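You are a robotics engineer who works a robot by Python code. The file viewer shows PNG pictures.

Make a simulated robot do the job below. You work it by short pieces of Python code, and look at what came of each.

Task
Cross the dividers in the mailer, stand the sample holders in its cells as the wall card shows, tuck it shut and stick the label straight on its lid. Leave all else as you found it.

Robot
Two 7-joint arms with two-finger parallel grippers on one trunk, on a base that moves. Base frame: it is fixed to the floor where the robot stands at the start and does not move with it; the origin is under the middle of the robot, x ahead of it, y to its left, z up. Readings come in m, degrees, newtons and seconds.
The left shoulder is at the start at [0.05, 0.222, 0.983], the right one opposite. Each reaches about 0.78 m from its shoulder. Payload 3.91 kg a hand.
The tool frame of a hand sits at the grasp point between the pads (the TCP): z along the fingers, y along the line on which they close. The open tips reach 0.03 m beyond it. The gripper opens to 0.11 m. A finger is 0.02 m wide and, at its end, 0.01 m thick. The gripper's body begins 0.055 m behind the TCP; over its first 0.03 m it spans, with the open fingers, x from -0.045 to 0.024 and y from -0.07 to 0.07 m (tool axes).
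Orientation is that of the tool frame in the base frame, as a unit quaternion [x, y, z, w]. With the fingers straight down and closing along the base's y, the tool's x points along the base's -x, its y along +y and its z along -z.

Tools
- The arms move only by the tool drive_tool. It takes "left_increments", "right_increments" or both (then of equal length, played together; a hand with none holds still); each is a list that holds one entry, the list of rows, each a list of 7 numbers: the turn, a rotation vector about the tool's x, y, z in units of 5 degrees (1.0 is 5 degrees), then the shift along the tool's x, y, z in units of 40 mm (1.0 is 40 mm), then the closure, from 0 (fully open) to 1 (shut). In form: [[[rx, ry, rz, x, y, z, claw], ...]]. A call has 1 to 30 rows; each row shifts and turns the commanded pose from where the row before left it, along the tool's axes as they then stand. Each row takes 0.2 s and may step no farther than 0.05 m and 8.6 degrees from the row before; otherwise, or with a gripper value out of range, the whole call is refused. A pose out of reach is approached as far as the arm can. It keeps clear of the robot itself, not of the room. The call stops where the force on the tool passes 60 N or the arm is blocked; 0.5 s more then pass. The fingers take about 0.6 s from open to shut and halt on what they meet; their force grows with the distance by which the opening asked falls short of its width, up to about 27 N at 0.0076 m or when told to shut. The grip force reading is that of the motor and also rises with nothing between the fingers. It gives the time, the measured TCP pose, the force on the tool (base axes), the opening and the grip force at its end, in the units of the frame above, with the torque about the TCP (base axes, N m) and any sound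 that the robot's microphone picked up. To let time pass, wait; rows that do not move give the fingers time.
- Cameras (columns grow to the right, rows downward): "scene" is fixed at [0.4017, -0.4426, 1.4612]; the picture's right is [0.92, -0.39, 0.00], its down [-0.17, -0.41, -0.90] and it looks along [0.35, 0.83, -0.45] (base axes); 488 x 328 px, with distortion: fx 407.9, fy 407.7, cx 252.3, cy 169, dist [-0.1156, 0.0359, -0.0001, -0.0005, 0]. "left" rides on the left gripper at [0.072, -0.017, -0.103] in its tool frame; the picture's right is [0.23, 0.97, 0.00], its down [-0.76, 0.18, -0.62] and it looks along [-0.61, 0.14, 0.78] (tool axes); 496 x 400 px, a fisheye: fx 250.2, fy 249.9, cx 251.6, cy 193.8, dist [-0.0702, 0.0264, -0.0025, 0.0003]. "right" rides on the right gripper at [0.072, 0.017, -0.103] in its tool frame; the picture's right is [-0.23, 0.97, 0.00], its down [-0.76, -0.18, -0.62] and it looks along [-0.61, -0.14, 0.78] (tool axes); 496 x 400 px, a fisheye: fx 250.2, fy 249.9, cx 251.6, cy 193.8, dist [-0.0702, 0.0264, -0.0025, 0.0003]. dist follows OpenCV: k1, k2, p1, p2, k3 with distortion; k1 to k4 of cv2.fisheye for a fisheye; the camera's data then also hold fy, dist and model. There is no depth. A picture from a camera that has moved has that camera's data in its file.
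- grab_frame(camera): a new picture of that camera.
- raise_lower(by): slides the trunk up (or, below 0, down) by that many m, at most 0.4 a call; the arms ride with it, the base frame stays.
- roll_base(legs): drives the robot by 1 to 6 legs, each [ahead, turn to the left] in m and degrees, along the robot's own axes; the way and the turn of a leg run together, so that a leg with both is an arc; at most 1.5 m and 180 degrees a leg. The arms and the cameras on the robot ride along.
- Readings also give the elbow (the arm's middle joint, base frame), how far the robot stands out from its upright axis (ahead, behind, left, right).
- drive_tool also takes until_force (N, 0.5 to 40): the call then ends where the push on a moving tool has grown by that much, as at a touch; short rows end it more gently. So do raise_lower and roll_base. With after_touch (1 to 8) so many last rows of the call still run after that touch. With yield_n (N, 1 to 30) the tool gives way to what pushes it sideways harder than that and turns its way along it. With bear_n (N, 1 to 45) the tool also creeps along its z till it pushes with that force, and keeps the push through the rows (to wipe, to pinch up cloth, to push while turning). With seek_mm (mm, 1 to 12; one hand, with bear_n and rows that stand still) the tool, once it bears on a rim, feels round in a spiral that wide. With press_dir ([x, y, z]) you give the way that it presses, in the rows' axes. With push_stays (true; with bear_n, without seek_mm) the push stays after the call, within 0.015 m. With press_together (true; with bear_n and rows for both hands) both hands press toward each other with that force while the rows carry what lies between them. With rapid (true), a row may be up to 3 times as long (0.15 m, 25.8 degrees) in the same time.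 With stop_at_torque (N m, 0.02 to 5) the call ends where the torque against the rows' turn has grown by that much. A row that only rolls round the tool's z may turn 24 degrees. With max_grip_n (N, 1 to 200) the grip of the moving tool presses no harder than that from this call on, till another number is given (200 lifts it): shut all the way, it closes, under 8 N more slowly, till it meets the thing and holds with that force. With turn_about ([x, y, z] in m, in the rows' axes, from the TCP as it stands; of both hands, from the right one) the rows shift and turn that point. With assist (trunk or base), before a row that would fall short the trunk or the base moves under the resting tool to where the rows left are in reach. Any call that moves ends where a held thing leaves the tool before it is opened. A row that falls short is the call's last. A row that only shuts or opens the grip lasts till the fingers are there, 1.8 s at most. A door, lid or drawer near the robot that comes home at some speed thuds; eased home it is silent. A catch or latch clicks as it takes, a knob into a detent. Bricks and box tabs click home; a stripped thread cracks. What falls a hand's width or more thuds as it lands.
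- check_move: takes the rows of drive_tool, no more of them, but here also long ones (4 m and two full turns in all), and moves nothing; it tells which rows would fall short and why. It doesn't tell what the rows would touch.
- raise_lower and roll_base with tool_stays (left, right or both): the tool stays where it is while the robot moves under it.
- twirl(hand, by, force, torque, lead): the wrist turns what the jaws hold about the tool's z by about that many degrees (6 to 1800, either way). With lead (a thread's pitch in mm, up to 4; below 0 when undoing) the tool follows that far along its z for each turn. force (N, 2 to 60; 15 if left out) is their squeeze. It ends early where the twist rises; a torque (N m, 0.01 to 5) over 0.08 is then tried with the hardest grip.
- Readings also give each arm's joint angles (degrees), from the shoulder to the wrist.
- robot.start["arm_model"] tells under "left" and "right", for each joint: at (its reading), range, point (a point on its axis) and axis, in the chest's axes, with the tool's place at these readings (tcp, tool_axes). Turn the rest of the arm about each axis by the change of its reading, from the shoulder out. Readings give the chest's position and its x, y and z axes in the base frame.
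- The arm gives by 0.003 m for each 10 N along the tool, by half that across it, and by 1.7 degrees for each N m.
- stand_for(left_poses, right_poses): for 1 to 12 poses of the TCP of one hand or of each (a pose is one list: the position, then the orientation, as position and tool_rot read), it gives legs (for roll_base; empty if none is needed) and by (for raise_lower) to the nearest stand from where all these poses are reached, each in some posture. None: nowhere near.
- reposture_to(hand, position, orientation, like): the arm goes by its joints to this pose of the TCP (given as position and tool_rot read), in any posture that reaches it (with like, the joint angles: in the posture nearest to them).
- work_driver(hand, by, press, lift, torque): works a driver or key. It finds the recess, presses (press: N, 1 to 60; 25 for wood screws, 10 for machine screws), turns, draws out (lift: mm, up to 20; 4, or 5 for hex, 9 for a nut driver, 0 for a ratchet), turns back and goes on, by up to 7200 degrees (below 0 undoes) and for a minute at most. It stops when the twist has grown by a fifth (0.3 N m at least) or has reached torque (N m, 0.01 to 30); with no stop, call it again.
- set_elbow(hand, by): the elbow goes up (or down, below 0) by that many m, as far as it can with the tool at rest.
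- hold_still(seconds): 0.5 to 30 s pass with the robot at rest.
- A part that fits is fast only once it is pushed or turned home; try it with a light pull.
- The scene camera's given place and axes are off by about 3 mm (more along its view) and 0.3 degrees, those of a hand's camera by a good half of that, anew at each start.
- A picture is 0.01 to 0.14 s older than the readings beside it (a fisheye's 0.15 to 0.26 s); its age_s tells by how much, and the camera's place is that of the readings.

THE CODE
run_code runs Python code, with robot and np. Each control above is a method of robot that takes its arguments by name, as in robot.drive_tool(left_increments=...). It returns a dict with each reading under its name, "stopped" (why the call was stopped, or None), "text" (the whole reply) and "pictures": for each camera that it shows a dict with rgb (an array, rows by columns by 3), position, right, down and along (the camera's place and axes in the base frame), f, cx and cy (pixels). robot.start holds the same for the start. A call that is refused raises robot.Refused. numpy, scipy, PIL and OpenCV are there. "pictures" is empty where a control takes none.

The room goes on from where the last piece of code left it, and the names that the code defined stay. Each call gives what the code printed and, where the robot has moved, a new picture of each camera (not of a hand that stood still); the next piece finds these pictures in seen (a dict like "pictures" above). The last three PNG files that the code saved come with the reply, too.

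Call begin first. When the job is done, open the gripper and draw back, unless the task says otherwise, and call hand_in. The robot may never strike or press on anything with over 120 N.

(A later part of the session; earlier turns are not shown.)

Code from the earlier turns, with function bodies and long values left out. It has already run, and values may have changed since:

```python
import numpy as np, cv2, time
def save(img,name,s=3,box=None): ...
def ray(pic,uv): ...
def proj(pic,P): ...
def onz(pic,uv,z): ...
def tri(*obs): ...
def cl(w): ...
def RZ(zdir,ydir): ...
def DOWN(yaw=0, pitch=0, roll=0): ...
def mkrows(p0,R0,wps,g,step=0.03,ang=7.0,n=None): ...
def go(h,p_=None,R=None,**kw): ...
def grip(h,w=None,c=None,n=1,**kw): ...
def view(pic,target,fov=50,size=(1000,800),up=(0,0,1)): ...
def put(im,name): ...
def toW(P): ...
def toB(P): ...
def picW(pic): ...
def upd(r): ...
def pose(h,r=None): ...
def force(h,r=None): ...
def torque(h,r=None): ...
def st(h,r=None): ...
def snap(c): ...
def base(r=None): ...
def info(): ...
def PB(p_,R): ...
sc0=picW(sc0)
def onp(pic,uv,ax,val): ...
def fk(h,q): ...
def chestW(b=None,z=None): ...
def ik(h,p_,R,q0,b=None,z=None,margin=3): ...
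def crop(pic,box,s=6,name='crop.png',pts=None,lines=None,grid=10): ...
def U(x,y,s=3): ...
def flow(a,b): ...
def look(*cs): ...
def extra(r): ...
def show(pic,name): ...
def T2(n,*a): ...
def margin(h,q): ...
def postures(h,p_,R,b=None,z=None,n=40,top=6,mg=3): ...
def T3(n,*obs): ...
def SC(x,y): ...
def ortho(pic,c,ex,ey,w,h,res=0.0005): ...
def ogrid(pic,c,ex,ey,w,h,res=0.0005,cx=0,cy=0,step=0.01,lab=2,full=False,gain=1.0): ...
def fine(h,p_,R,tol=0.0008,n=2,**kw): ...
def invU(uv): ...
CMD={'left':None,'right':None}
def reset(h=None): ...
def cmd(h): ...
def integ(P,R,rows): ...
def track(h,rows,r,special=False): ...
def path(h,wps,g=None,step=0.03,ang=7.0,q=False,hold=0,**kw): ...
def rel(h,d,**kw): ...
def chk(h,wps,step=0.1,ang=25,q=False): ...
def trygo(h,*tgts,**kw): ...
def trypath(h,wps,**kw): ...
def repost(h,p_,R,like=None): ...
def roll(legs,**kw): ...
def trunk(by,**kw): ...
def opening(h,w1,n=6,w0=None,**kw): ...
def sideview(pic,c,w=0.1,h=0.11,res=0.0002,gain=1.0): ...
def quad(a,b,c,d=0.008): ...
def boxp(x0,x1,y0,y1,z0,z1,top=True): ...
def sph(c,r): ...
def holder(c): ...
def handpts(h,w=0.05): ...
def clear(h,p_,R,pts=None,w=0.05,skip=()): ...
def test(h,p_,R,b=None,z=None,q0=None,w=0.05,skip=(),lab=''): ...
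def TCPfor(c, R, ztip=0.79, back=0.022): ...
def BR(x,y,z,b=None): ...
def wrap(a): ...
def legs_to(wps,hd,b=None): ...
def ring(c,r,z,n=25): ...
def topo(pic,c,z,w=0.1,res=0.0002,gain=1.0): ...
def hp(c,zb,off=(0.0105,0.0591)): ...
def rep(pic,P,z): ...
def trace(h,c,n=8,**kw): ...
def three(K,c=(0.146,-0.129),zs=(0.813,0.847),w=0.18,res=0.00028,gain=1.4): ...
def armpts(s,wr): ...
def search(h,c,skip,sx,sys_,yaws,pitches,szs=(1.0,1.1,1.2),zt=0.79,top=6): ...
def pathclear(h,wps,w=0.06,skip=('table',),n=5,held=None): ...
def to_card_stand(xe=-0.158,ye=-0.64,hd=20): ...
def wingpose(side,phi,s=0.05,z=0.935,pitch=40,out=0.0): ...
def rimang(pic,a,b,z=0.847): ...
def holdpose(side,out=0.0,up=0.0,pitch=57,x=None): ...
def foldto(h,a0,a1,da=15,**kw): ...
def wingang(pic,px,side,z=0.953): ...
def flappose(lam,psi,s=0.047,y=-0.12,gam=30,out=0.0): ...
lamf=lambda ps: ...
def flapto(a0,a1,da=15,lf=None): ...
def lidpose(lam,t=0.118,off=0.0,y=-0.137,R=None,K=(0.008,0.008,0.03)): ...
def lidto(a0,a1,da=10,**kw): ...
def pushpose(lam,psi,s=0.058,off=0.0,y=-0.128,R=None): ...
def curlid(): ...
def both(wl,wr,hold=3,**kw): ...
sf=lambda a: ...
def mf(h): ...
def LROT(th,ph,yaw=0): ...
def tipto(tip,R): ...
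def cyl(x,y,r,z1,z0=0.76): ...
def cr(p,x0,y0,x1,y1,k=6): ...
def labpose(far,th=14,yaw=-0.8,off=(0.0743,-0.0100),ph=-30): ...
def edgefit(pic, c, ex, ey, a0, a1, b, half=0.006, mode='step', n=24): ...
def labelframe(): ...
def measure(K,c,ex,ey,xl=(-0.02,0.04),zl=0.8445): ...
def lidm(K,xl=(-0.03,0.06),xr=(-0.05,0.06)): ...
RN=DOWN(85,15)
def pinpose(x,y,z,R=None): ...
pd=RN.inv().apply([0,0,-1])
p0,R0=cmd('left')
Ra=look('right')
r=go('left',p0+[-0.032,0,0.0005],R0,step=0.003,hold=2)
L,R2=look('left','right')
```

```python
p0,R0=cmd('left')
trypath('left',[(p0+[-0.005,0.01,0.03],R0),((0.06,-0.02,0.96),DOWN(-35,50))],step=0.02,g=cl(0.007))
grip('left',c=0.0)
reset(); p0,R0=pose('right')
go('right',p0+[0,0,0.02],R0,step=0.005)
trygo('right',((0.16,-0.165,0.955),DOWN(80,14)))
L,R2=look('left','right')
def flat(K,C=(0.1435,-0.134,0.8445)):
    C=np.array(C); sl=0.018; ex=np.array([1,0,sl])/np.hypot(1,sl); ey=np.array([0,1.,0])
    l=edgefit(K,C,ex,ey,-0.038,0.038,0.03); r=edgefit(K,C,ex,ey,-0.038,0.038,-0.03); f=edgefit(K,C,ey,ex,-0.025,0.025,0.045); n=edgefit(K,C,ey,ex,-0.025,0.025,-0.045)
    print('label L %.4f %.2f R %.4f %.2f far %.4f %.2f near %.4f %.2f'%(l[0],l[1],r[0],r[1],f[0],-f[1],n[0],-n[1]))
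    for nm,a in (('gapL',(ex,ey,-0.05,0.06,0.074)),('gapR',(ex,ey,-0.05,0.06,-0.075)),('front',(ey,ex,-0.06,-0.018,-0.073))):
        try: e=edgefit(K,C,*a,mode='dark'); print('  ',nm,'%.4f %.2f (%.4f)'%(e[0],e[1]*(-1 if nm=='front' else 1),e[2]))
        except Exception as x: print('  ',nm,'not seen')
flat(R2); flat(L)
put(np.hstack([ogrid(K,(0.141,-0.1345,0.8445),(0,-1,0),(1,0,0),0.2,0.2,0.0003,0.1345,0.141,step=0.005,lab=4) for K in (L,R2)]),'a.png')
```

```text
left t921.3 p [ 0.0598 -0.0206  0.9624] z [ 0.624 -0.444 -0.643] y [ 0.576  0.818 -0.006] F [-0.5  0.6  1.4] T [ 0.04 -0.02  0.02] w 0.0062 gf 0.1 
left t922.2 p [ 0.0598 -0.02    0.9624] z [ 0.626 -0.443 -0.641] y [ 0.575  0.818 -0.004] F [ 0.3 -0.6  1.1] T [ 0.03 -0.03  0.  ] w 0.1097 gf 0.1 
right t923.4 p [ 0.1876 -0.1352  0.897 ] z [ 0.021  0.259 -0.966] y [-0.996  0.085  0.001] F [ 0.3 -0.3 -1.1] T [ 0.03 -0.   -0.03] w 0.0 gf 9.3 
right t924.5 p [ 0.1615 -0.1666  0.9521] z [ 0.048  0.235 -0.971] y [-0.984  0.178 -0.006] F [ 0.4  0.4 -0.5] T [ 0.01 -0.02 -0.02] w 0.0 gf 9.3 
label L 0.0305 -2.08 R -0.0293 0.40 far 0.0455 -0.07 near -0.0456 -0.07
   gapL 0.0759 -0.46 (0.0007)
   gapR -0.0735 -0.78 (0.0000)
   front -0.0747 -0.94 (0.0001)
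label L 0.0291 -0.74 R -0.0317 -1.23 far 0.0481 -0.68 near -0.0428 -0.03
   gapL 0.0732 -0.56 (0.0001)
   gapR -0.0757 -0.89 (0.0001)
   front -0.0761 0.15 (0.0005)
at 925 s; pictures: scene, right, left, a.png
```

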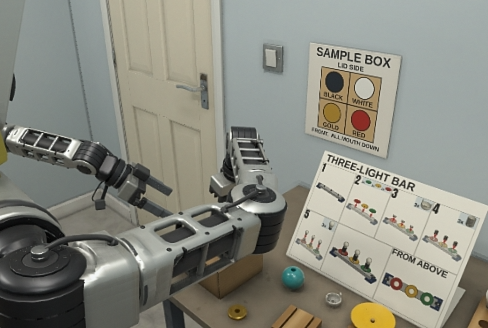

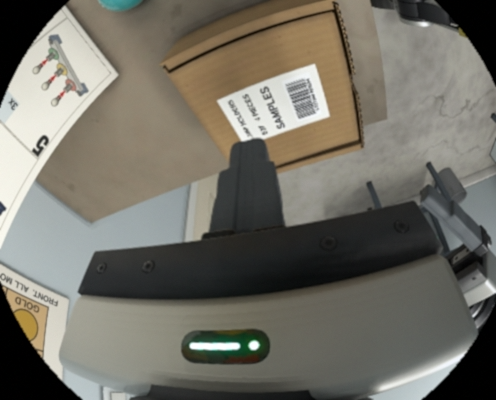

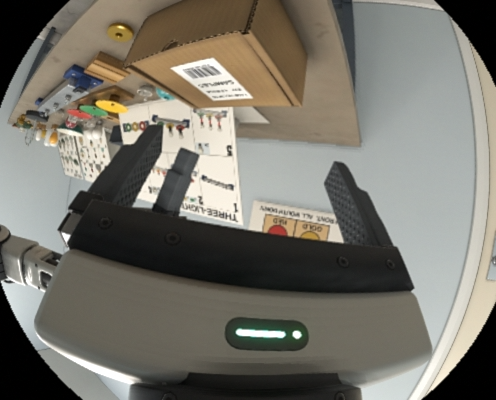

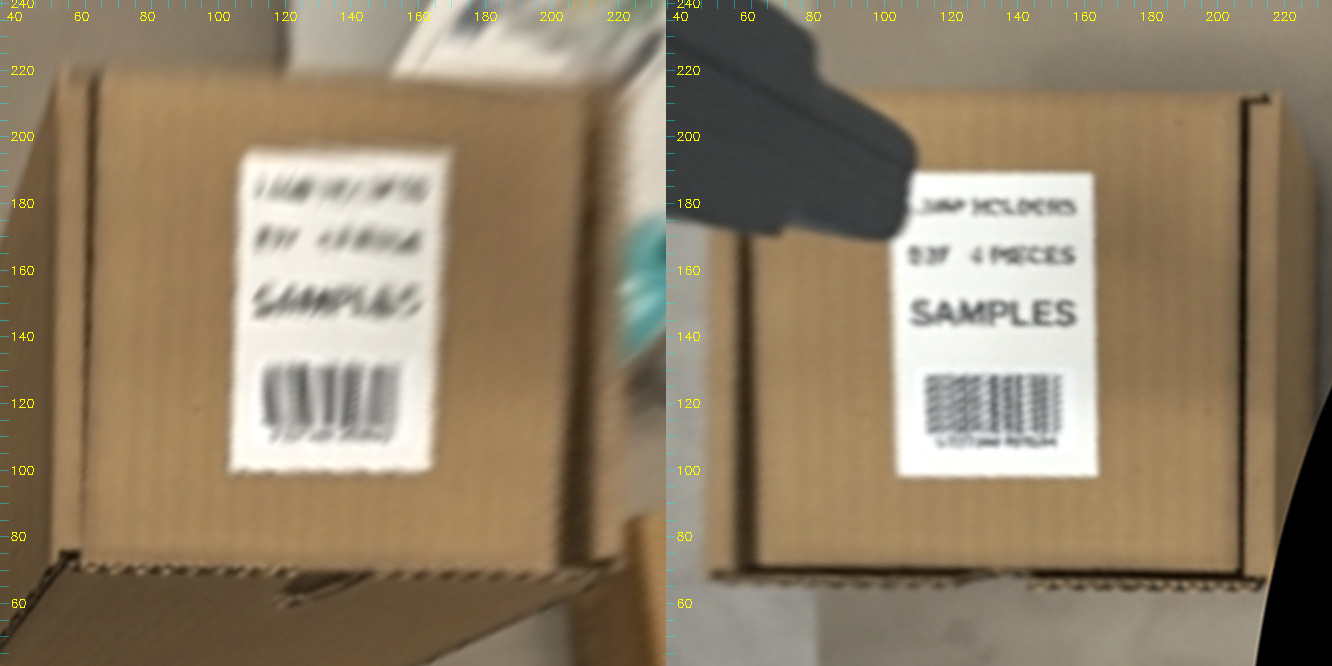

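```python
import inspect
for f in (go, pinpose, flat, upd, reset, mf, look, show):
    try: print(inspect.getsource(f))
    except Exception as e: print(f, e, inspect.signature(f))
print(pose('right'), pose('left'))
print(opening('right'), opening('left'))
```

```text
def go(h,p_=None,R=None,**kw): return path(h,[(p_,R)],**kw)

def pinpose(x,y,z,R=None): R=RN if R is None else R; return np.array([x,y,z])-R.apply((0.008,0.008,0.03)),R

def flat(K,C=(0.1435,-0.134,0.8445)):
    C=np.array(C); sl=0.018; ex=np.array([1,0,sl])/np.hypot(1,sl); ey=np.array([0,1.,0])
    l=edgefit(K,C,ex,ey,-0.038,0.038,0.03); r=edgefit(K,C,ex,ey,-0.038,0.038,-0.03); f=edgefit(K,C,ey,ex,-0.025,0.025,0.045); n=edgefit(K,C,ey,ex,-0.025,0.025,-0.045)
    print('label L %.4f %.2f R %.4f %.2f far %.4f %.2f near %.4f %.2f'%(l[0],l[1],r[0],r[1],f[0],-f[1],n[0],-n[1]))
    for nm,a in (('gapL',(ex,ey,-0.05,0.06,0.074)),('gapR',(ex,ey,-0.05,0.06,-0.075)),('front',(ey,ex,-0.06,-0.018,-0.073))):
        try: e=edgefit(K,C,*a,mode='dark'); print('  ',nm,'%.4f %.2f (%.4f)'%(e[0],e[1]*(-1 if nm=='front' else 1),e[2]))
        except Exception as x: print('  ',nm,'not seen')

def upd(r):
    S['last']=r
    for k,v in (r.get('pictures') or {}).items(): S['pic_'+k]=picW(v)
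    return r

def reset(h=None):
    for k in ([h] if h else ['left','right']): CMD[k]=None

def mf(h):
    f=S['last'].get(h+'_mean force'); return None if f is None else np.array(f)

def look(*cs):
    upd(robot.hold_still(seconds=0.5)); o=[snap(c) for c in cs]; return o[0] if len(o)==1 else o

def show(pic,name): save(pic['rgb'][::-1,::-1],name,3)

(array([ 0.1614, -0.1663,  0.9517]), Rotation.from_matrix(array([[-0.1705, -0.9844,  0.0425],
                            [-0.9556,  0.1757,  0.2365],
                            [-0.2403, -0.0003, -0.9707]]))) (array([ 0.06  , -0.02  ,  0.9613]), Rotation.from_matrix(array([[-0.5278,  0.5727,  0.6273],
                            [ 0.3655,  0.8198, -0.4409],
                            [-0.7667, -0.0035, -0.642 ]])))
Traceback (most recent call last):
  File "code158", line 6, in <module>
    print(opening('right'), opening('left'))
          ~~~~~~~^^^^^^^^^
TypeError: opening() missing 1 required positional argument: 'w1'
at 925 s; pictures: none, as the robot has not moved
```

```python
def press(x,y,N=8,rows=8,zs=0.8495,R=None):
    R=RN if R is None else R
    go('right',*pinpose(x,y,0.858,R))
    go('right',*pinpose(x,y,zs,R))
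    r=robot.drive_tool(right_increments=[[[0,0,0,0,0,0,1.0]]*rows],bear_n=N,press_dir=[float(v) for v in R.inv().apply([0,0,-1])])
    upd(r); reset()
    p,Rr=pose('right')
    print((x,y),'tip',np.round(p+Rr.apply((0.008,0.008,0.03)),4),'F',np.round(force('right'),1),'mean',mf('right'),r['stopped'], [l for l in r['text'].split('\n') if 'sound' in l.lower() or 'click' in l.lower()])
    return r
go('right',*pinpose(0.1435,-0.1335,0.875))
r=press(0.1435,-0.1335,8,10)
print(r['text'])
```

```text
right t925.8 p [ 0.1505 -0.1335  0.9058] z [ 0.025  0.259 -0.966] y [-0.996  0.09  -0.001] F [-0.7  0.2 -0.8] T [-0.04 -0.04 -0.02] w 0.0 gf 8.9 
right t926.3 p [ 0.1518 -0.1354  0.8874] z [ 0.024  0.256 -0.966] y [-0.996  0.093 -0.   ] F [-0.7 -0.1 -0.7] T [0.01 0.01 0.  ] w 0.0 gf 8.9 
right t927.0 p [ 0.151  -0.1336  0.88  ] z [ 0.023  0.256 -0.966] y [-0.997  0.083 -0.002] F [ 0.6  0.5 -0.8] T [-0.02  0.01  0.01] w 0.0 gf 9.3 
(0.1435, -0.1335) tip [ 0.1438 -0.1334  0.8445] F [-1.1 -1.5  9.1] mean [-0.45 -1.17  6.35] None []
t: 929.1
left_position: [0.5235, 0.4274, 0.9617]
left_tool_rot: [0.088, 0.901, -0.043, 0.423]
left_wrist_force: [0.6, 0.4, -0.2]
left_mean force: [-0.2, -0.03, 0.04]
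left_torque: [0.0, 0.03, -0.04]
left_grip_width: 0.1097
left_finger_force: 0.1
left_joint angles: [70.9, 69.5, -88.9, 125.3, 46.7, -35.3, 37.4]
left_elbow: [0.1335, 0.591, 1.1402]
right_position: [0.6538, 0.3602, 0.8756]
right_tool_rot: [0.807, -0.576, -0.106, -0.077]
right_wrist_force: [-0.4, -1.8, 9.1]
right_mean force: [-0.45, -1.17, 6.35]
right_torque: [-0.07, 0.0, 0.03]
right_grip_width: 0.0
right_finger_force: 9.4
right_joint angles: [74.6, -3.1, -85.6, 45.6, 84.2, -70.7, -37.2]
right_elbow: [0.5709, 0.0438, 1.0997]
right joints allow a turn about the tool's z of: [210.0, -130.0]
trunk travel left (down, up): [-0.422, 0.061]
robot x, y, heading: [0.191, 0.0741, 25.0]
stands out: [0.599, 0.293, 0.555, 0.293]
chest position: [0.1865, 0.0732, 1.1768]
chest axes: [[0.9074, 0.4203, 0.0009], [-0.4203, 0.9074, 0.0002], [-0.0007, -0.0006, 1.0]]
stops so far: 2
at 929 s; pictures: scene, right
```

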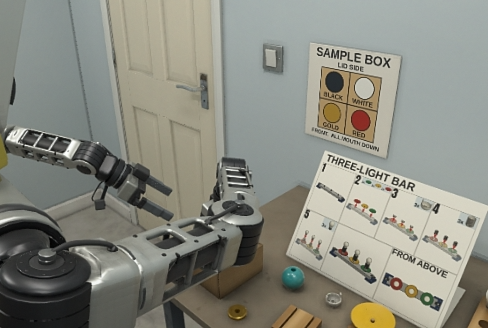

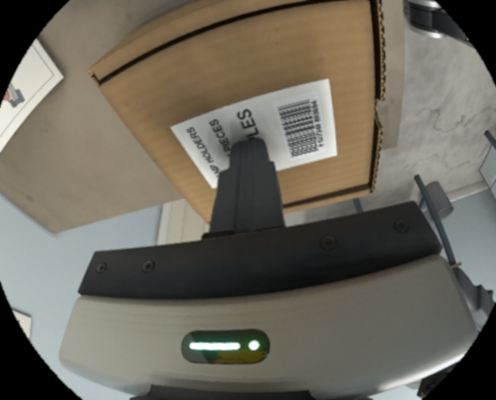

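```python
upd(robot.hold_still(seconds=1.0)); print(mf('right'))
go('right',*pinpose(0.1435,-0.1335,0.858))
go('right',*pinpose(0.155,-0.165,0.92))
K,KL=look('right','left')
flat(K); flat(KL)
show(K,'r'); show(KL,'l')
```

```text
[-0.56 -1.78  9.09]
right t930.7 p [ 0.1502 -0.135   0.8859] z [ 0.015  0.255 -0.967] y [-0.996  0.092  0.008] F [ 0.4  1.  -0.3] T [-0.01  0.01 -0.01] w 0.0 gf 8.7 
right t931.7 p [ 0.1617 -0.1674  0.9473] z [ 0.016  0.258 -0.966] y [-0.996  0.092  0.008] F [ 0.2 -0.8 -0.1] T [0.02 0.   0.03] w 0.0 gf 9.2 
label L 0.0297 -4.03 R -0.0291 0.40 far 0.0456 -0.21 near -0.0446 -0.07
   gapL 0.0754 -0.33 (0.0005)
   gapR -0.0729 -0.80 (0.0000)
   front -0.0736 -0.92 (0.0001)
label L 0.0289 -0.88 R -0.0319 -1.30 far 0.0485 -1.48 near -0.0429 -0.25
   gapL 0.0731 -0.57 (0.0001)
   gapR -0.0758 -0.88 (0.0001)
   front -0.0762 0.13 (0.0005)
Traceback (most recent call last):
  File "code160", line 6, in <module>
    show(K,'r'); show(KL,'l')
    ~~~~^^^^^^^
  File "code21", line 8, in show
    def show(pic,name): save(pic['rgb'][::-1,::-1],name,3)
                        ~~~~^^^^^^^^^^^^^^^^^^^^^^^^^^^^^^
  File "code1", line 12, in save
    Image.fromarray(im).save(name)
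    ~~~~~~~~~~~~~~~~~~~~~~~~^^^^^^
ValueError: unknown file extension:
at 932 s; pictures: scene, right
```

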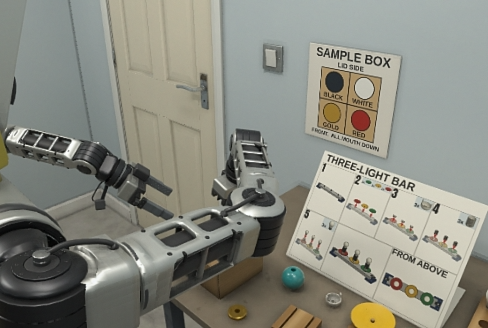

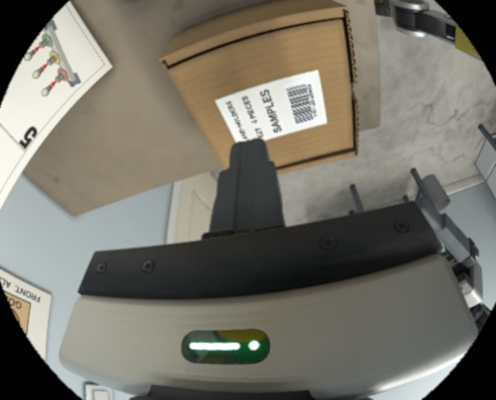

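```python
print(trygo('left',(np.array([0.06,0.04,1.0]),DOWN(-35,50))))
print(pose('left')[0])
```

```text
left t933.3 p [0.0606 0.0391 0.9998] z [ 0.631 -0.441 -0.639] y [0.574 0.819 0.002] F [-0.  -0.9  0.4] T [-0.02  0.01  0.01] w 0.1097 gf 0.0 
{'stopped': None, 'text': "t: 933.3\nleft_position: [0.5008, 0.4822, 0.9998]\nleft_tool_rot: [0.09, 0.901, -0.041, 0.423]\nleft_wrist_force: [0.3, -0.8, 0.4]\nleft_torque: [-0.02, 0.0, 0.01]\nleft_grip_width: 0.1097\nleft_finger_force: 0.0\nleft_joint angles: [77.3, 80.1, -88.1, 124.1, 70.2, -33.2, 15.3]\nleft_elbow: [0.0827, 0.5905, 1.1628]\nright_position: [0.6753, 0.3352, 0.9464]\nright_tool_rot: [0.804, -0.58, -0.108, -0.072]\nright_wrist_force: [-0.3, 0.1, -0.4]\nright_torque: [0.01, -0.02, 0.04]\nright_grip_width: 0.0\nright_finger_force: 9.2\nright_joint angles: [80.5, 3.4, -81.1, 53.1, 86.4, -78.9, -35.5]\nright_elbow: [0.593, 0.0187, 1.1315]\nleft joints allow a turn about the tool's z of: [190.0, -160.0]\ntrunk travel left (down, up): [-0.419, 0.064]\nrobot x, y, heading: [0.191, 0.0741, 25.0]\nstands out: [0.61, 0.293, 0.575, 0.293]\nchest position: [0.189, 0.0744, 1.1756]\nchest axes: [[0.9074, 0.4203, 0.0], [-0.4203, 0.9074, 0.0], [0.0001, 0.0, 1.0]]\nstops so far: 2", 't': 933.3, 'left_position': [0.5008, 0.4822, 0.9998], 'left_tool_rot': [0.09, 0.901, -0.041, 0.423], 'left_wrist_force': [0.3, -0.8, 0.4], 'left_torque': [-0.02, 0.0, 0.01], 'left_grip_width': 0.1097, 'left_finger_force': 0.0, 'left_joint angles': [77.3, 80.1, -88.1, 124.1, 70.2, -33.2, 15.3], 'left_elbow': [0.0827, 0.5905, 1.1628], 'right_position': [0.6753, 0.3352, 0.9464], 'right_tool_rot': [0.804, -0.58, -0.108, -0.072], 'right_wrist_force': [-0.3, 0.1, -0.4], 'right_torque': [0.01, -0.02, 0.04], 'right_grip_width': 0.0, 'right_finger_force':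 9.2, 'right_joint angles': [80.5, 3.4, -81.1, 53.1, 86.4, -78.9, -35.5], 'right_elbow': [0.593, 0.0187, 1.1315], "left joints allow a turn about the tool's z of": [190.0, -160.0], 'trunk travel left (down, up)': [-0.419, 0.064], 'robot x, y, heading': [0.191, 0.0741, 25.0], 'stands out': [0.61, 0.293, 0.575, 0.293], 'chest position': [0.189, 0.0744, 1.1756], 'chest axes': [[0.9074, 0.4203, 0.0], [-0.4203, 0.9074, 0.0], [0.0001, 0.0, 1.0]], 'stops so far': 2, 'pictures': {}}
[0.0606 0.0391 0.9998]
at 933 s; pictures: scene, left
```

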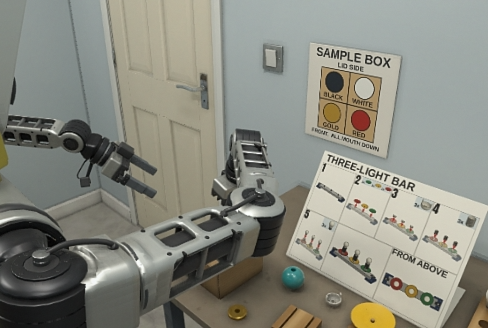

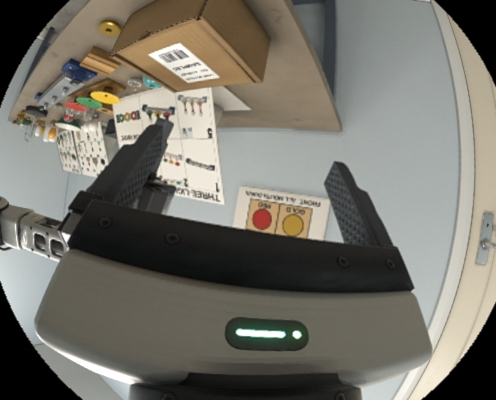

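```python
pts=[(0.168,-0.1335),(0.104,-0.1335),(0.104,-0.156),(0.136,-0.156),(0.168,-0.156)]
go('right',*pinpose(0.168,-0.1335,0.875))
for x,y in pts:
    r=press(x,y,10,12)
    go('right',*pinpose(x,y,0.858),q=True)
    if r['stopped']: break
go('right',*pinpose(0.155,-0.175,0.92))
K,KL=look('right','left')
flat(K)
show(K,'r.png')
```

```text
right t934.2 p [ 0.1764 -0.134   0.9039] z [ 0.022  0.258 -0.966] y [-0.996  0.084 -0.   ] F [-0.4 -0.1 -0.6] T [ 0.01 -0.01 -0.02] w 0.0 gf 8.9 
right t934.7 p [ 0.1759 -0.135   0.8887] z [ 0.022  0.258 -0.966] y [-0.996  0.085 -0.   ] F [-1.4 -0.9 -0.1] T [ 0.01 -0.01 -0.02] w 0.0 gf 9.1 
right t935.4 p [ 0.1762 -0.1336  0.88  ] z [ 0.022  0.258 -0.966] y [-0.996  0.084 -0.   ] F [ 0.3 -1.   1.1] T [0.04 0.01 0.01] w 0.0 gf 9.5 
(0.168, -0.1335) tip [ 0.1688 -0.1343  0.8449] F [-2.6 -0.8 11.6] mean [-1.03 -2.17  8.79] None []
   (off by [ 1.  -0.2 -6. ] [0.4 0.2 0.1] )
right t939.7 p [ 0.1109 -0.1343  0.8905] z [ 0.03   0.255 -0.967] y [-0.995  0.096 -0.006] F [-0.1 -0.5 -0.1] T [-0.01  0.01  0.03] w 0.0 gf 8.9 
right t940.3 p [ 0.1117 -0.1329  0.8802] z [ 0.024  0.259 -0.966] y [-0.997  0.083 -0.002] F [-0.1  0.5 -0.4] T [ 0.01  0.01 -0.01] w 0.0 gf 10.0 
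(0.104, -0.1335) tip [ 0.1046 -0.1322  0.8431] F [-0.8 -1.4  9.9] mean [ 0.06 -1.79  8.17] None []
right t944.1 p [ 0.112  -0.1559  0.8884] z [ 0.021  0.258 -0.966] y [-0.996  0.094  0.004] F [-0.3  0.1 -0.2] T [-0.    0.02  0.01] w 0.0 gf 9.4 
right t944.7 p [ 0.1105 -0.1572  0.88  ] z [ 0.017  0.256 -0.966] y [-0.996  0.087  0.006] F [0.3 0.4 0.1] T [-0.01  0.03  0.01] w 0.0 gf 9.4 
(0.104, -0.156) tip [ 0.1028 -0.156   0.843 ] F [-2.1 -2.8 10.5] mean [-0.89 -2.39  8.44] None []
right t948.6 p [ 0.1429 -0.1582  0.8857] z [ 0.025  0.252 -0.968] y [-0.996  0.093 -0.001] F [ 0.4 -0.3 -0.5] T [-0.01  0.02  0.01] w 0.0 gf 8.9 
right t949.2 p [ 0.1432 -0.1575  0.8781] z [ 0.026  0.252 -0.967] y [-0.996  0.095 -0.003] F [ 0.6 -0.7 -0.5] T [ 0.01 -0.01 -0.01] w 0.0 gf 9.5 
(0.136, -0.156) tip [ 0.1349 -0.1566  0.8436] F [-1.7 -2.   8.7] mean [-0.75 -2.05  8.94] None []
right t953.2 p [ 0.1769 -0.1565  0.8872] z [ 0.02   0.258 -0.966] y [-0.996  0.085  0.003] F [ 0.4  0.6 -0.5] T [-0.03 -0.03 -0.02] w 0.0 gf 9.6 
right t953.8 p [ 0.1755 -0.1577  0.8773] z [ 0.02   0.258 -0.966] y [-0.996  0.085  0.003] F [-0.6 -0.4  0.1] T [ 0.03 -0.03 -0.01] w 0.0 gf 9.2 
(0.168, -0.156) tip [ 0.1688 -0.1554  0.8455] F [ 0.3 -1.6  7.4] mean [-0.7  -2.18  9.15] None []
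right t958.3 p [ 0.1635 -0.1786  0.9488] z [ 0.022  0.258 -0.966] y [-0.996  0.085 -0.   ] F [ 0.6  0.5 -0.5] T [ 0.03 -0.   -0.01] w 0.0 gf 8.7 
label L 0.0308 0.10 R -0.0294 0.55 far 0.0448 -0.34 near -0.0456 -0.16
   gapL 0.0743 -2.58 (0.0011)
   gapR -0.0734 -0.84 (0.0000)
   front -0.0747 -0.89 (0.0001)
at 959 s; pictures: scene, right, r.png
```

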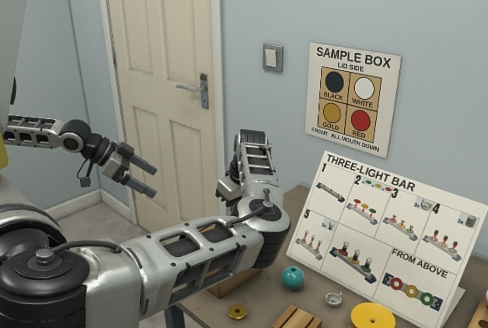

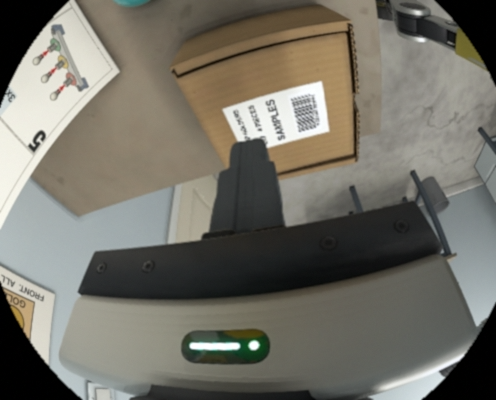

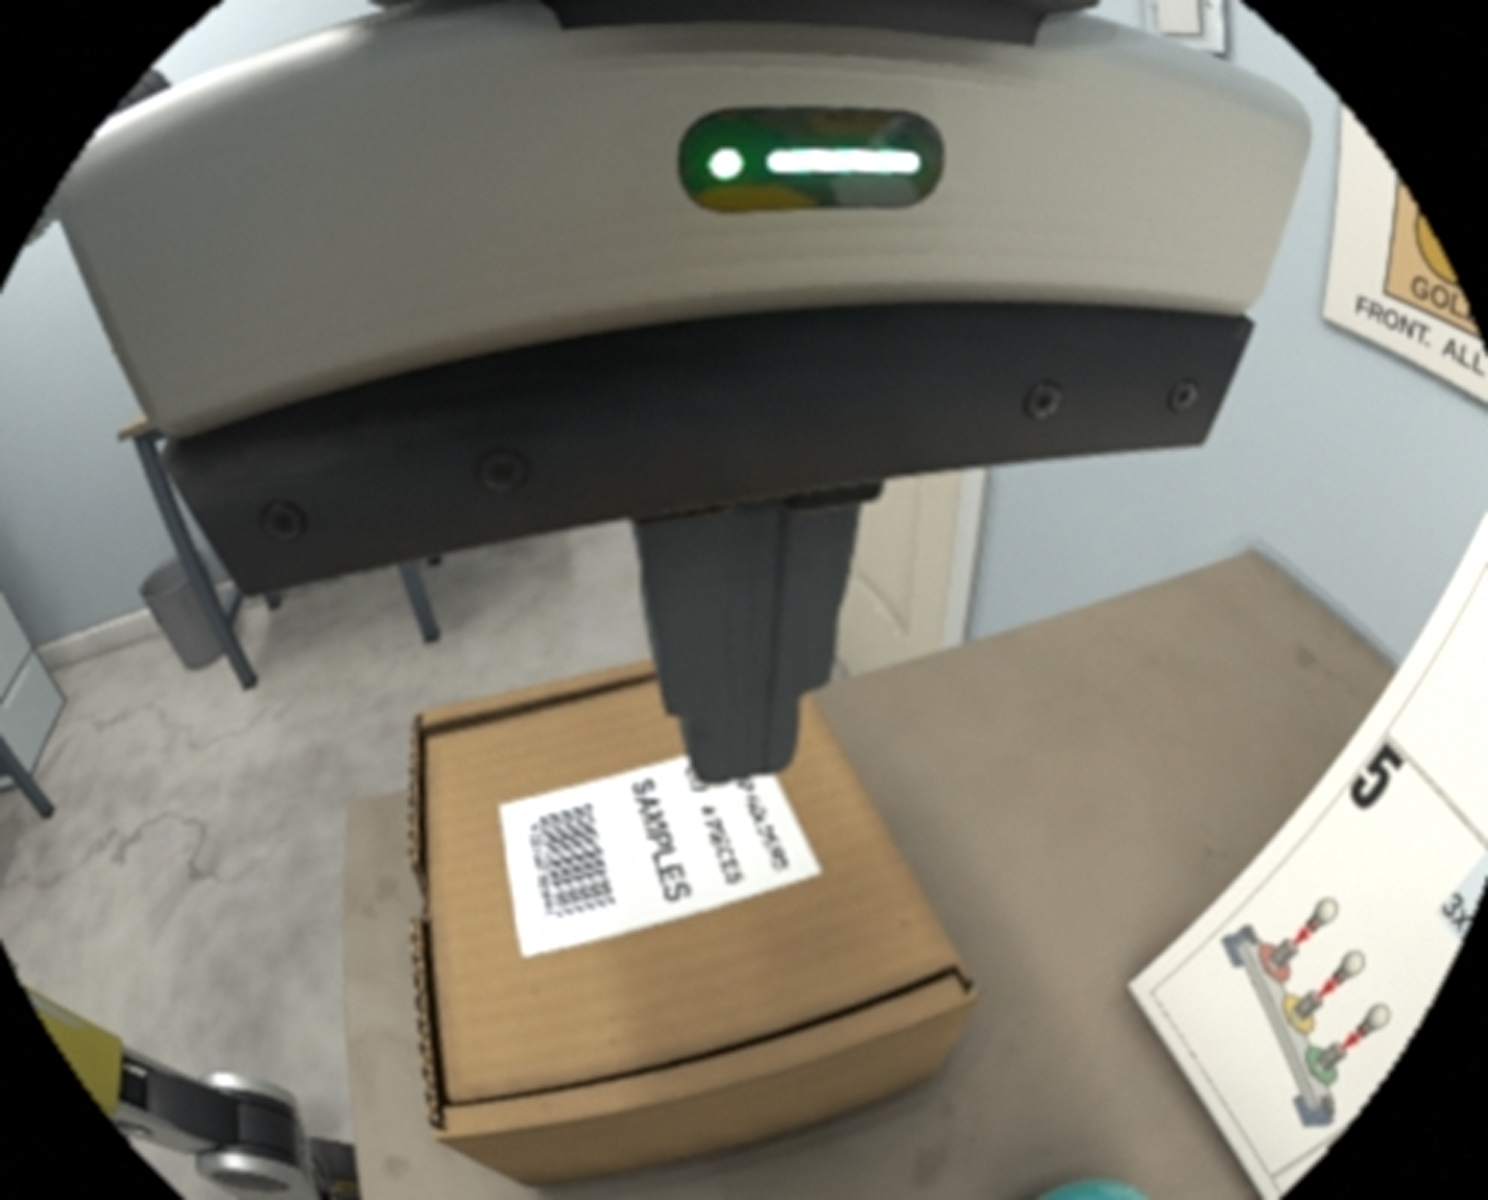

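```python
pts=[(0.168,-0.111),(0.136,-0.111),(0.104,-0.111)]
go('right',*pinpose(0.168,-0.111,0.875))
for x,y in pts:
    r=press(x,y,10,12)
    go('right',*pinpose(x,y,0.858),q=True)
    if r['stopped']: break
go('right',*pinpose(0.145,-0.19,0.925))
K,KL=look('right','left')
flat(K)
show(K,'r.png')
```

```text
right t959.8 p [ 0.1756 -0.1122  0.9059] z [ 0.018  0.257 -0.966] y [-0.996  0.085  0.004] F [ 0.6 -0.7  0.4] T [-0.03  0.    0.02] w 0.0 gf 9.8 
right t960.3 p [ 0.1742 -0.1133  0.8873] z [ 0.02   0.258 -0.966] y [-0.996  0.085  0.003] F [-0.3 -0.2 -0.6] T [ 0.    0.03 -0.04] w 0.0 gf 8.8 
right t960.8 p [ 0.1752 -0.1123  0.8788] z [ 0.02   0.258 -0.966] y [-0.996  0.085  0.003] F [-0.6 -0.4  0.2] T [-0.02 -0.05  0.02] w 0.0 gf 9.8 
(0.168, -0.111) tip [ 0.1666 -0.114   0.8461] F [-1.8 -1.3  9.4] mean [-1.09 -2.1   8.76] None []
right t964.7 p [ 0.1451 -0.1115  0.886 ] z [ 0.028  0.258 -0.966] y [-0.995  0.096 -0.003] F [-0.1  0.   0.7] T [-0.03 -0.01  0.04] w 0.0 gf 9.1 
right t965.3 p [ 0.1446 -0.1114  0.8769] z [ 0.023  0.258 -0.966] y [-0.996  0.092  0.001] F [-0.6 -0.2  0.2] T [-0.01  0.02  0.01] w 0.0 gf 9.5 
(0.136, -0.111) tip [ 0.137  -0.11    0.8436] F [-1.5 -2.  11.7] mean [-0.43 -2.34  8.79] None []
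right t969.5 p [ 0.1103 -0.1132  0.8862] z [ 0.019  0.26  -0.965] y [-0.996  0.085  0.004] F [ 0.4 -0.9 -0.2] T [-0.02 -0.01 -0.02] w 0.0 gf 8.8 
right t970.0 p [ 0.1118 -0.1112  0.8799] z [ 0.017  0.259 -0.966] y [-0.996  0.085  0.005] F [ 0.9 -1.1  0.5] T [-0.02  0.02 -0.02] w 0.0 gf 9.2 
(0.104, -0.111) tip [ 0.1051 -0.1105  0.8431] F [ 0.  -2.4 10. ] mean [ 0.4  -1.88  8.3 ] None []
right t974.5 p [ 0.154  -0.1903  0.9531] z [ 0.019  0.26  -0.965] y [-0.996  0.09   0.004] F [ 0.6 -0.5 -0.4] T [-0.03  0.   -0.01] w 0.0 gf 9.0 
label L 0.0292 -0.37 R -0.0303 0.58 far 0.0447 -0.17 near -0.0453 -0.10
   gapL 0.0737 -0.50 (0.0023)
   gapR -0.0740 -0.88 (0.0001)
   front -0.0743 -0.99 (0.0001)
at 975 s; pictures: scene, right, r.png
```

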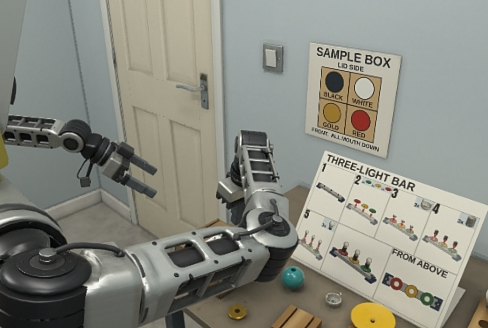

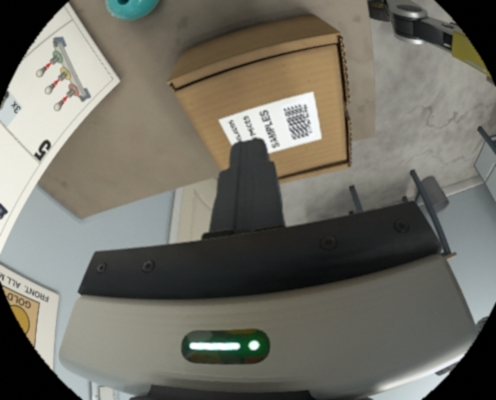

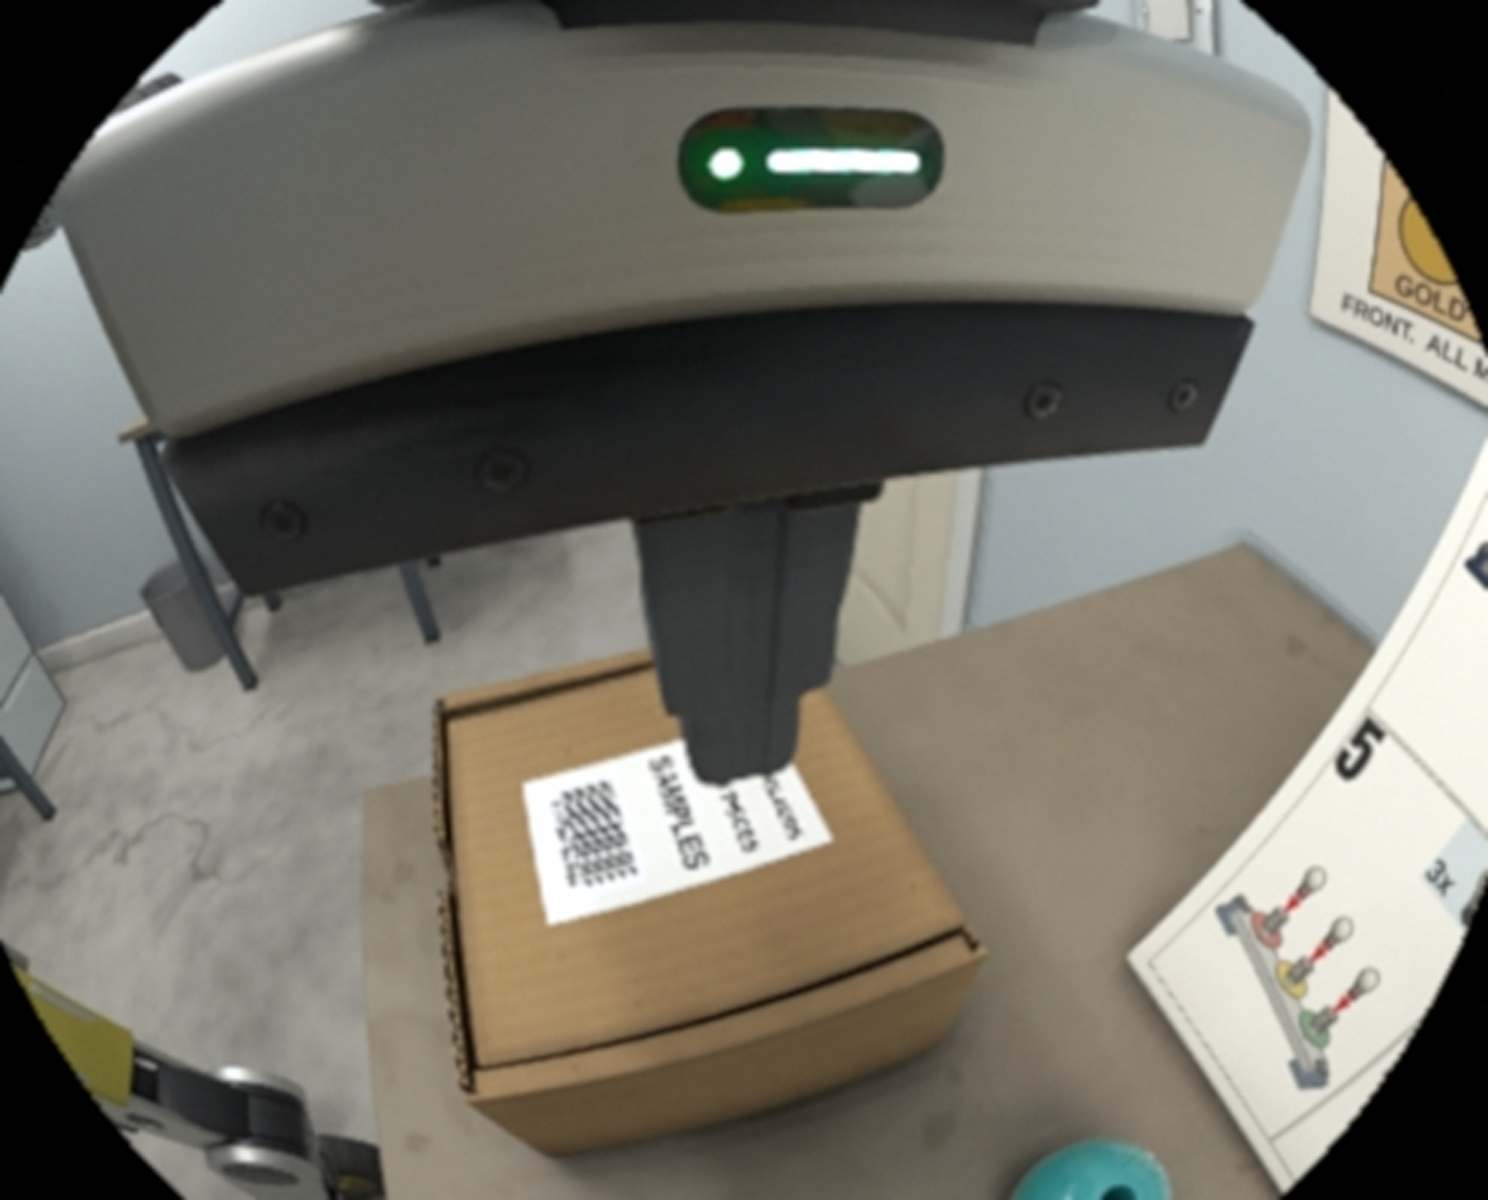

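```python
r=trypath('right',[(np.array([0.14,-0.21,1.02]),DOWN(70,10)),(np.array([0.12,-0.25,1.08]),DOWN(0,5))])
r=grip('right',c=0.0)
K,KL,SC=look('right','left','scene')
show(K,'r.png')
```

```text
right t978.2 p [ 0.1204 -0.2499  1.078 ] z [ 0.087 -0.004 -0.996] y [ 0.004  1.    -0.004] F [-0.6 -0.3 -1. ] T [ 0.02 -0.04 -0.03] w 0.0 gf 9.2 
right t979.1 p [ 0.1203 -0.2495  1.0782] z [ 0.085 -0.001 -0.996] y [-0.006  1.    -0.002] F [ 0.3  0.1 -0.5] T [-0.01 -0.03 -0.01] w 0.1099 gf 0.0
at 980 s; pictures: scene, right, r.png
```

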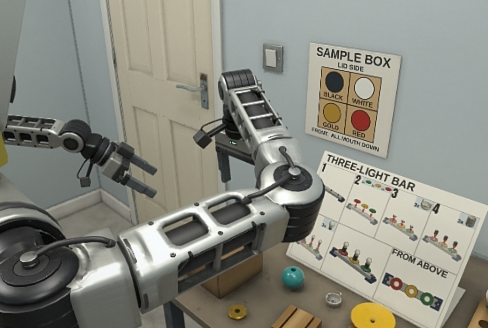

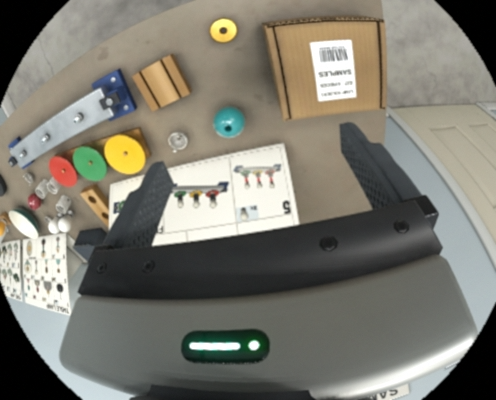

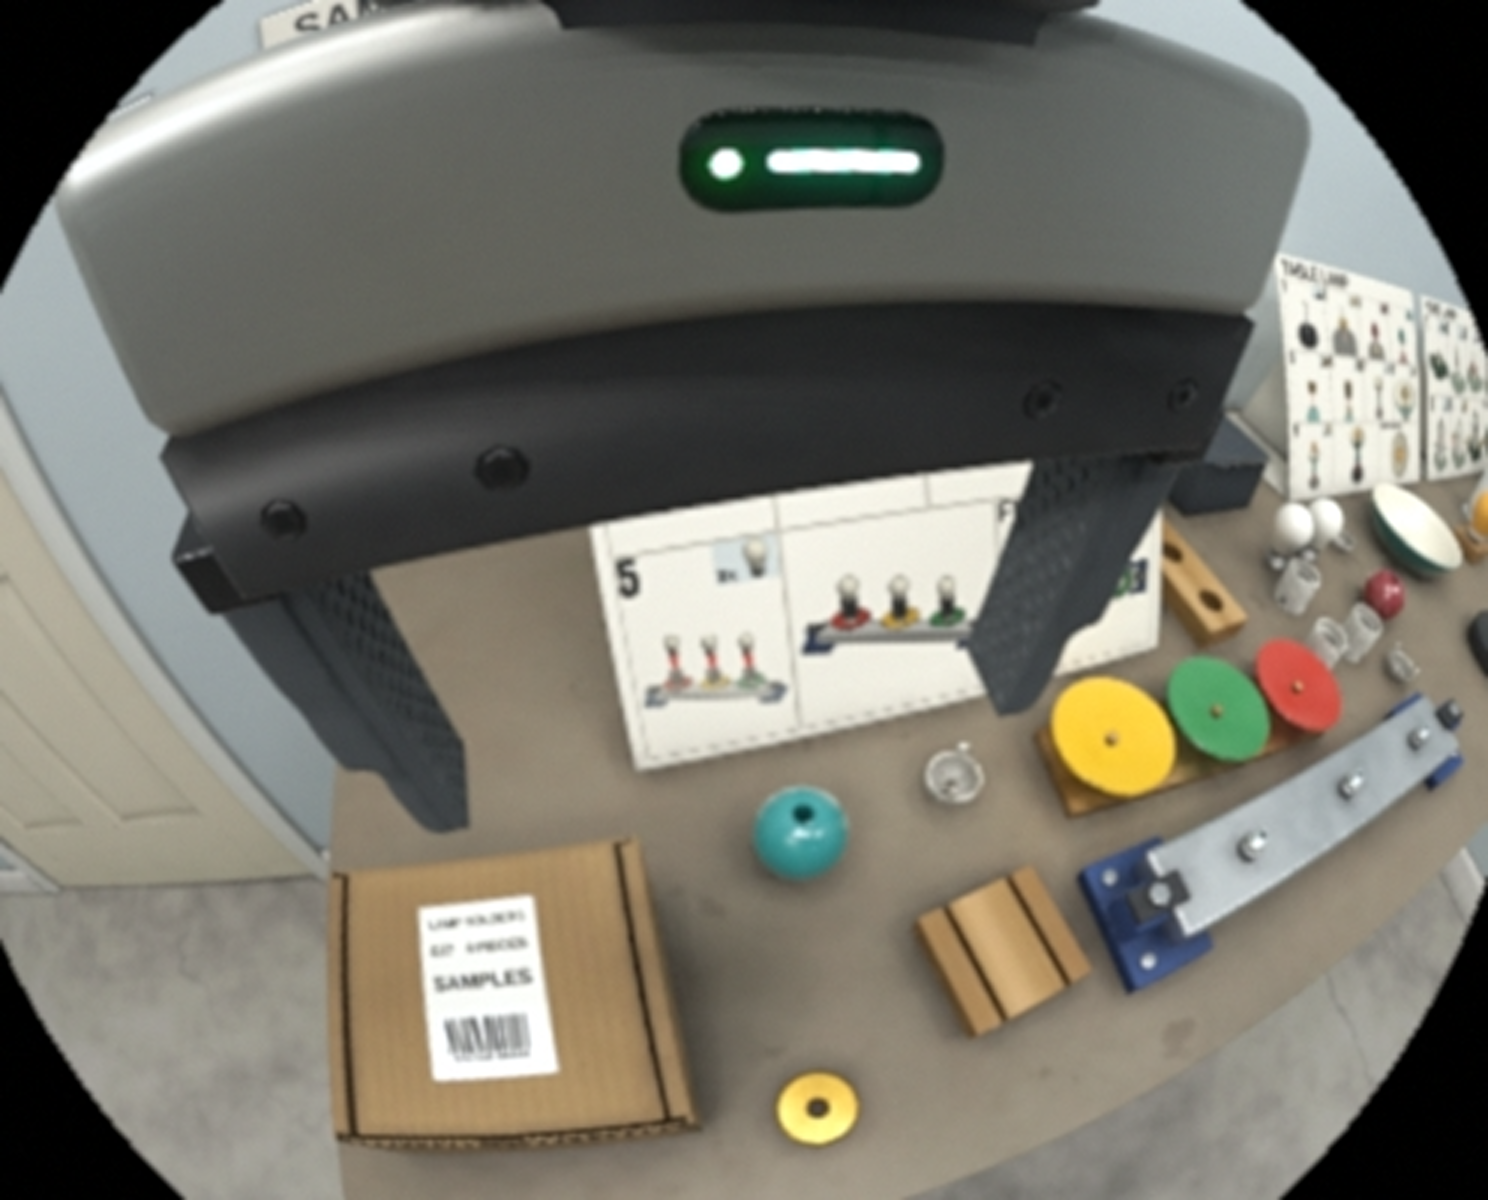

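```python
flat(K)
im=ogrid(K,np.array([0.14,-0.134,0.8445]),np.array([0,-1.,0]),np.array([1,0,0.018]),0.22,0.2,0.0003,0.134,0.14,full=True)
save(im,'top.png',1)
r=trypath('left',[(np.array([0.07,0.09,1.06]),DOWN(-25,20))])
print(BR(0.36,-0.2,1.13))
a=chk('right',[(BR(0.36,-0.2,1.13),DOWN(0,5))],q=True) if not isinstance(BR(0.36,-0.2,1.13),tuple) else None
print(a['text'] if a else None)
```

```text
label L 0.0321 0.34 R -0.0287 0.06 far 0.0462 0.07 near -0.0449 0.04
   gapL 0.0764 -0.59 (0.0001)
   gapR -0.0726 -0.78 (0.0001)
   front -0.0749 -0.74 (0.0006)
left t981.1 p [0.0716 0.0898 1.0591] z [ 0.312 -0.141 -0.939] y [0.422 0.907 0.004] F [-0.  -0.3  0.1] T [0.03 0.01 0.  ] w 0.1097 gf 0.1 
[-0.0226 -0.4018  1.13  ]
every row is in reach
at 981 s; pictures: scene, left, top.png
```

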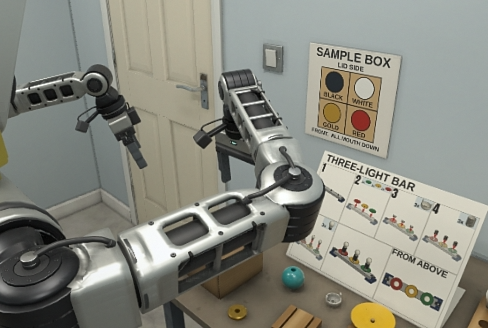

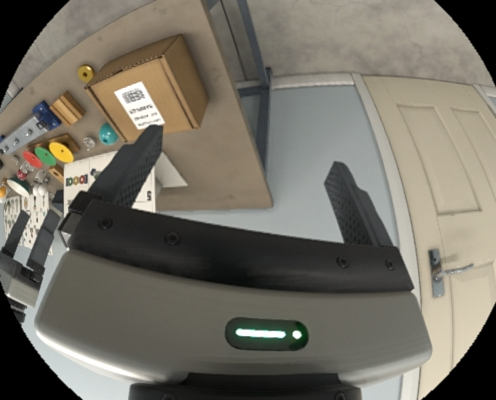

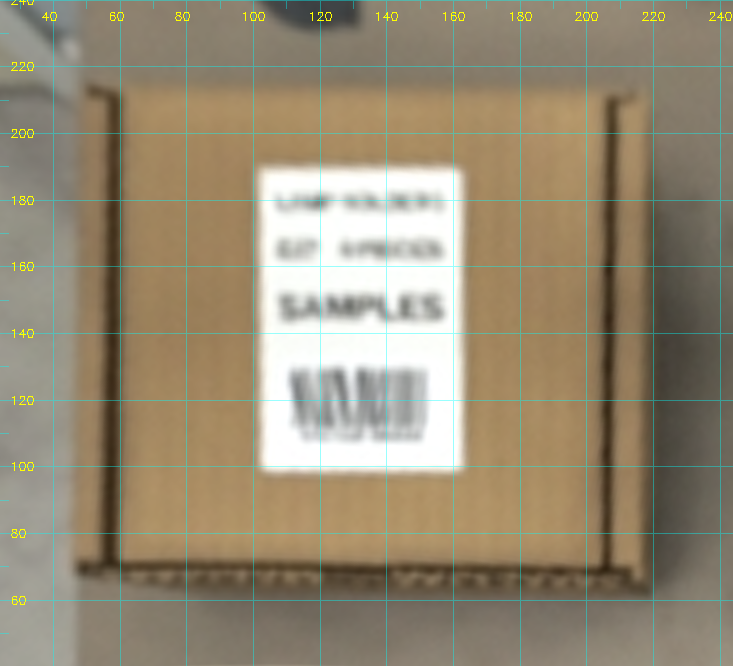

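```python
r=trypath('right',[(BR(0.36,-0.2,1.13),DOWN(0,5))])
r=upd(robot.hold_still(seconds=10)); extra(r)
K,KL,SC=look('right','left','scene')
a=sc0['rgb'] if isinstance(sc0,dict) else sc0
save(np.vstack([a[130:],SC['rgb'][130:]]),'cmp.png',3)
show(K,'r.png'); show(KL,'l.png')
```

```text
right t983.2 p [-0.0221 -0.4018  1.1306] z [ 0.088  0.    -0.996] y [-0.006  1.    -0.   ] F [-0.1 -0.5  1.2] T [ 0.    0.03 -0.03] w 0.1099 gf 0.0
at 994 s; pictures: scene, right, cmp.png, r.png, l.png
```

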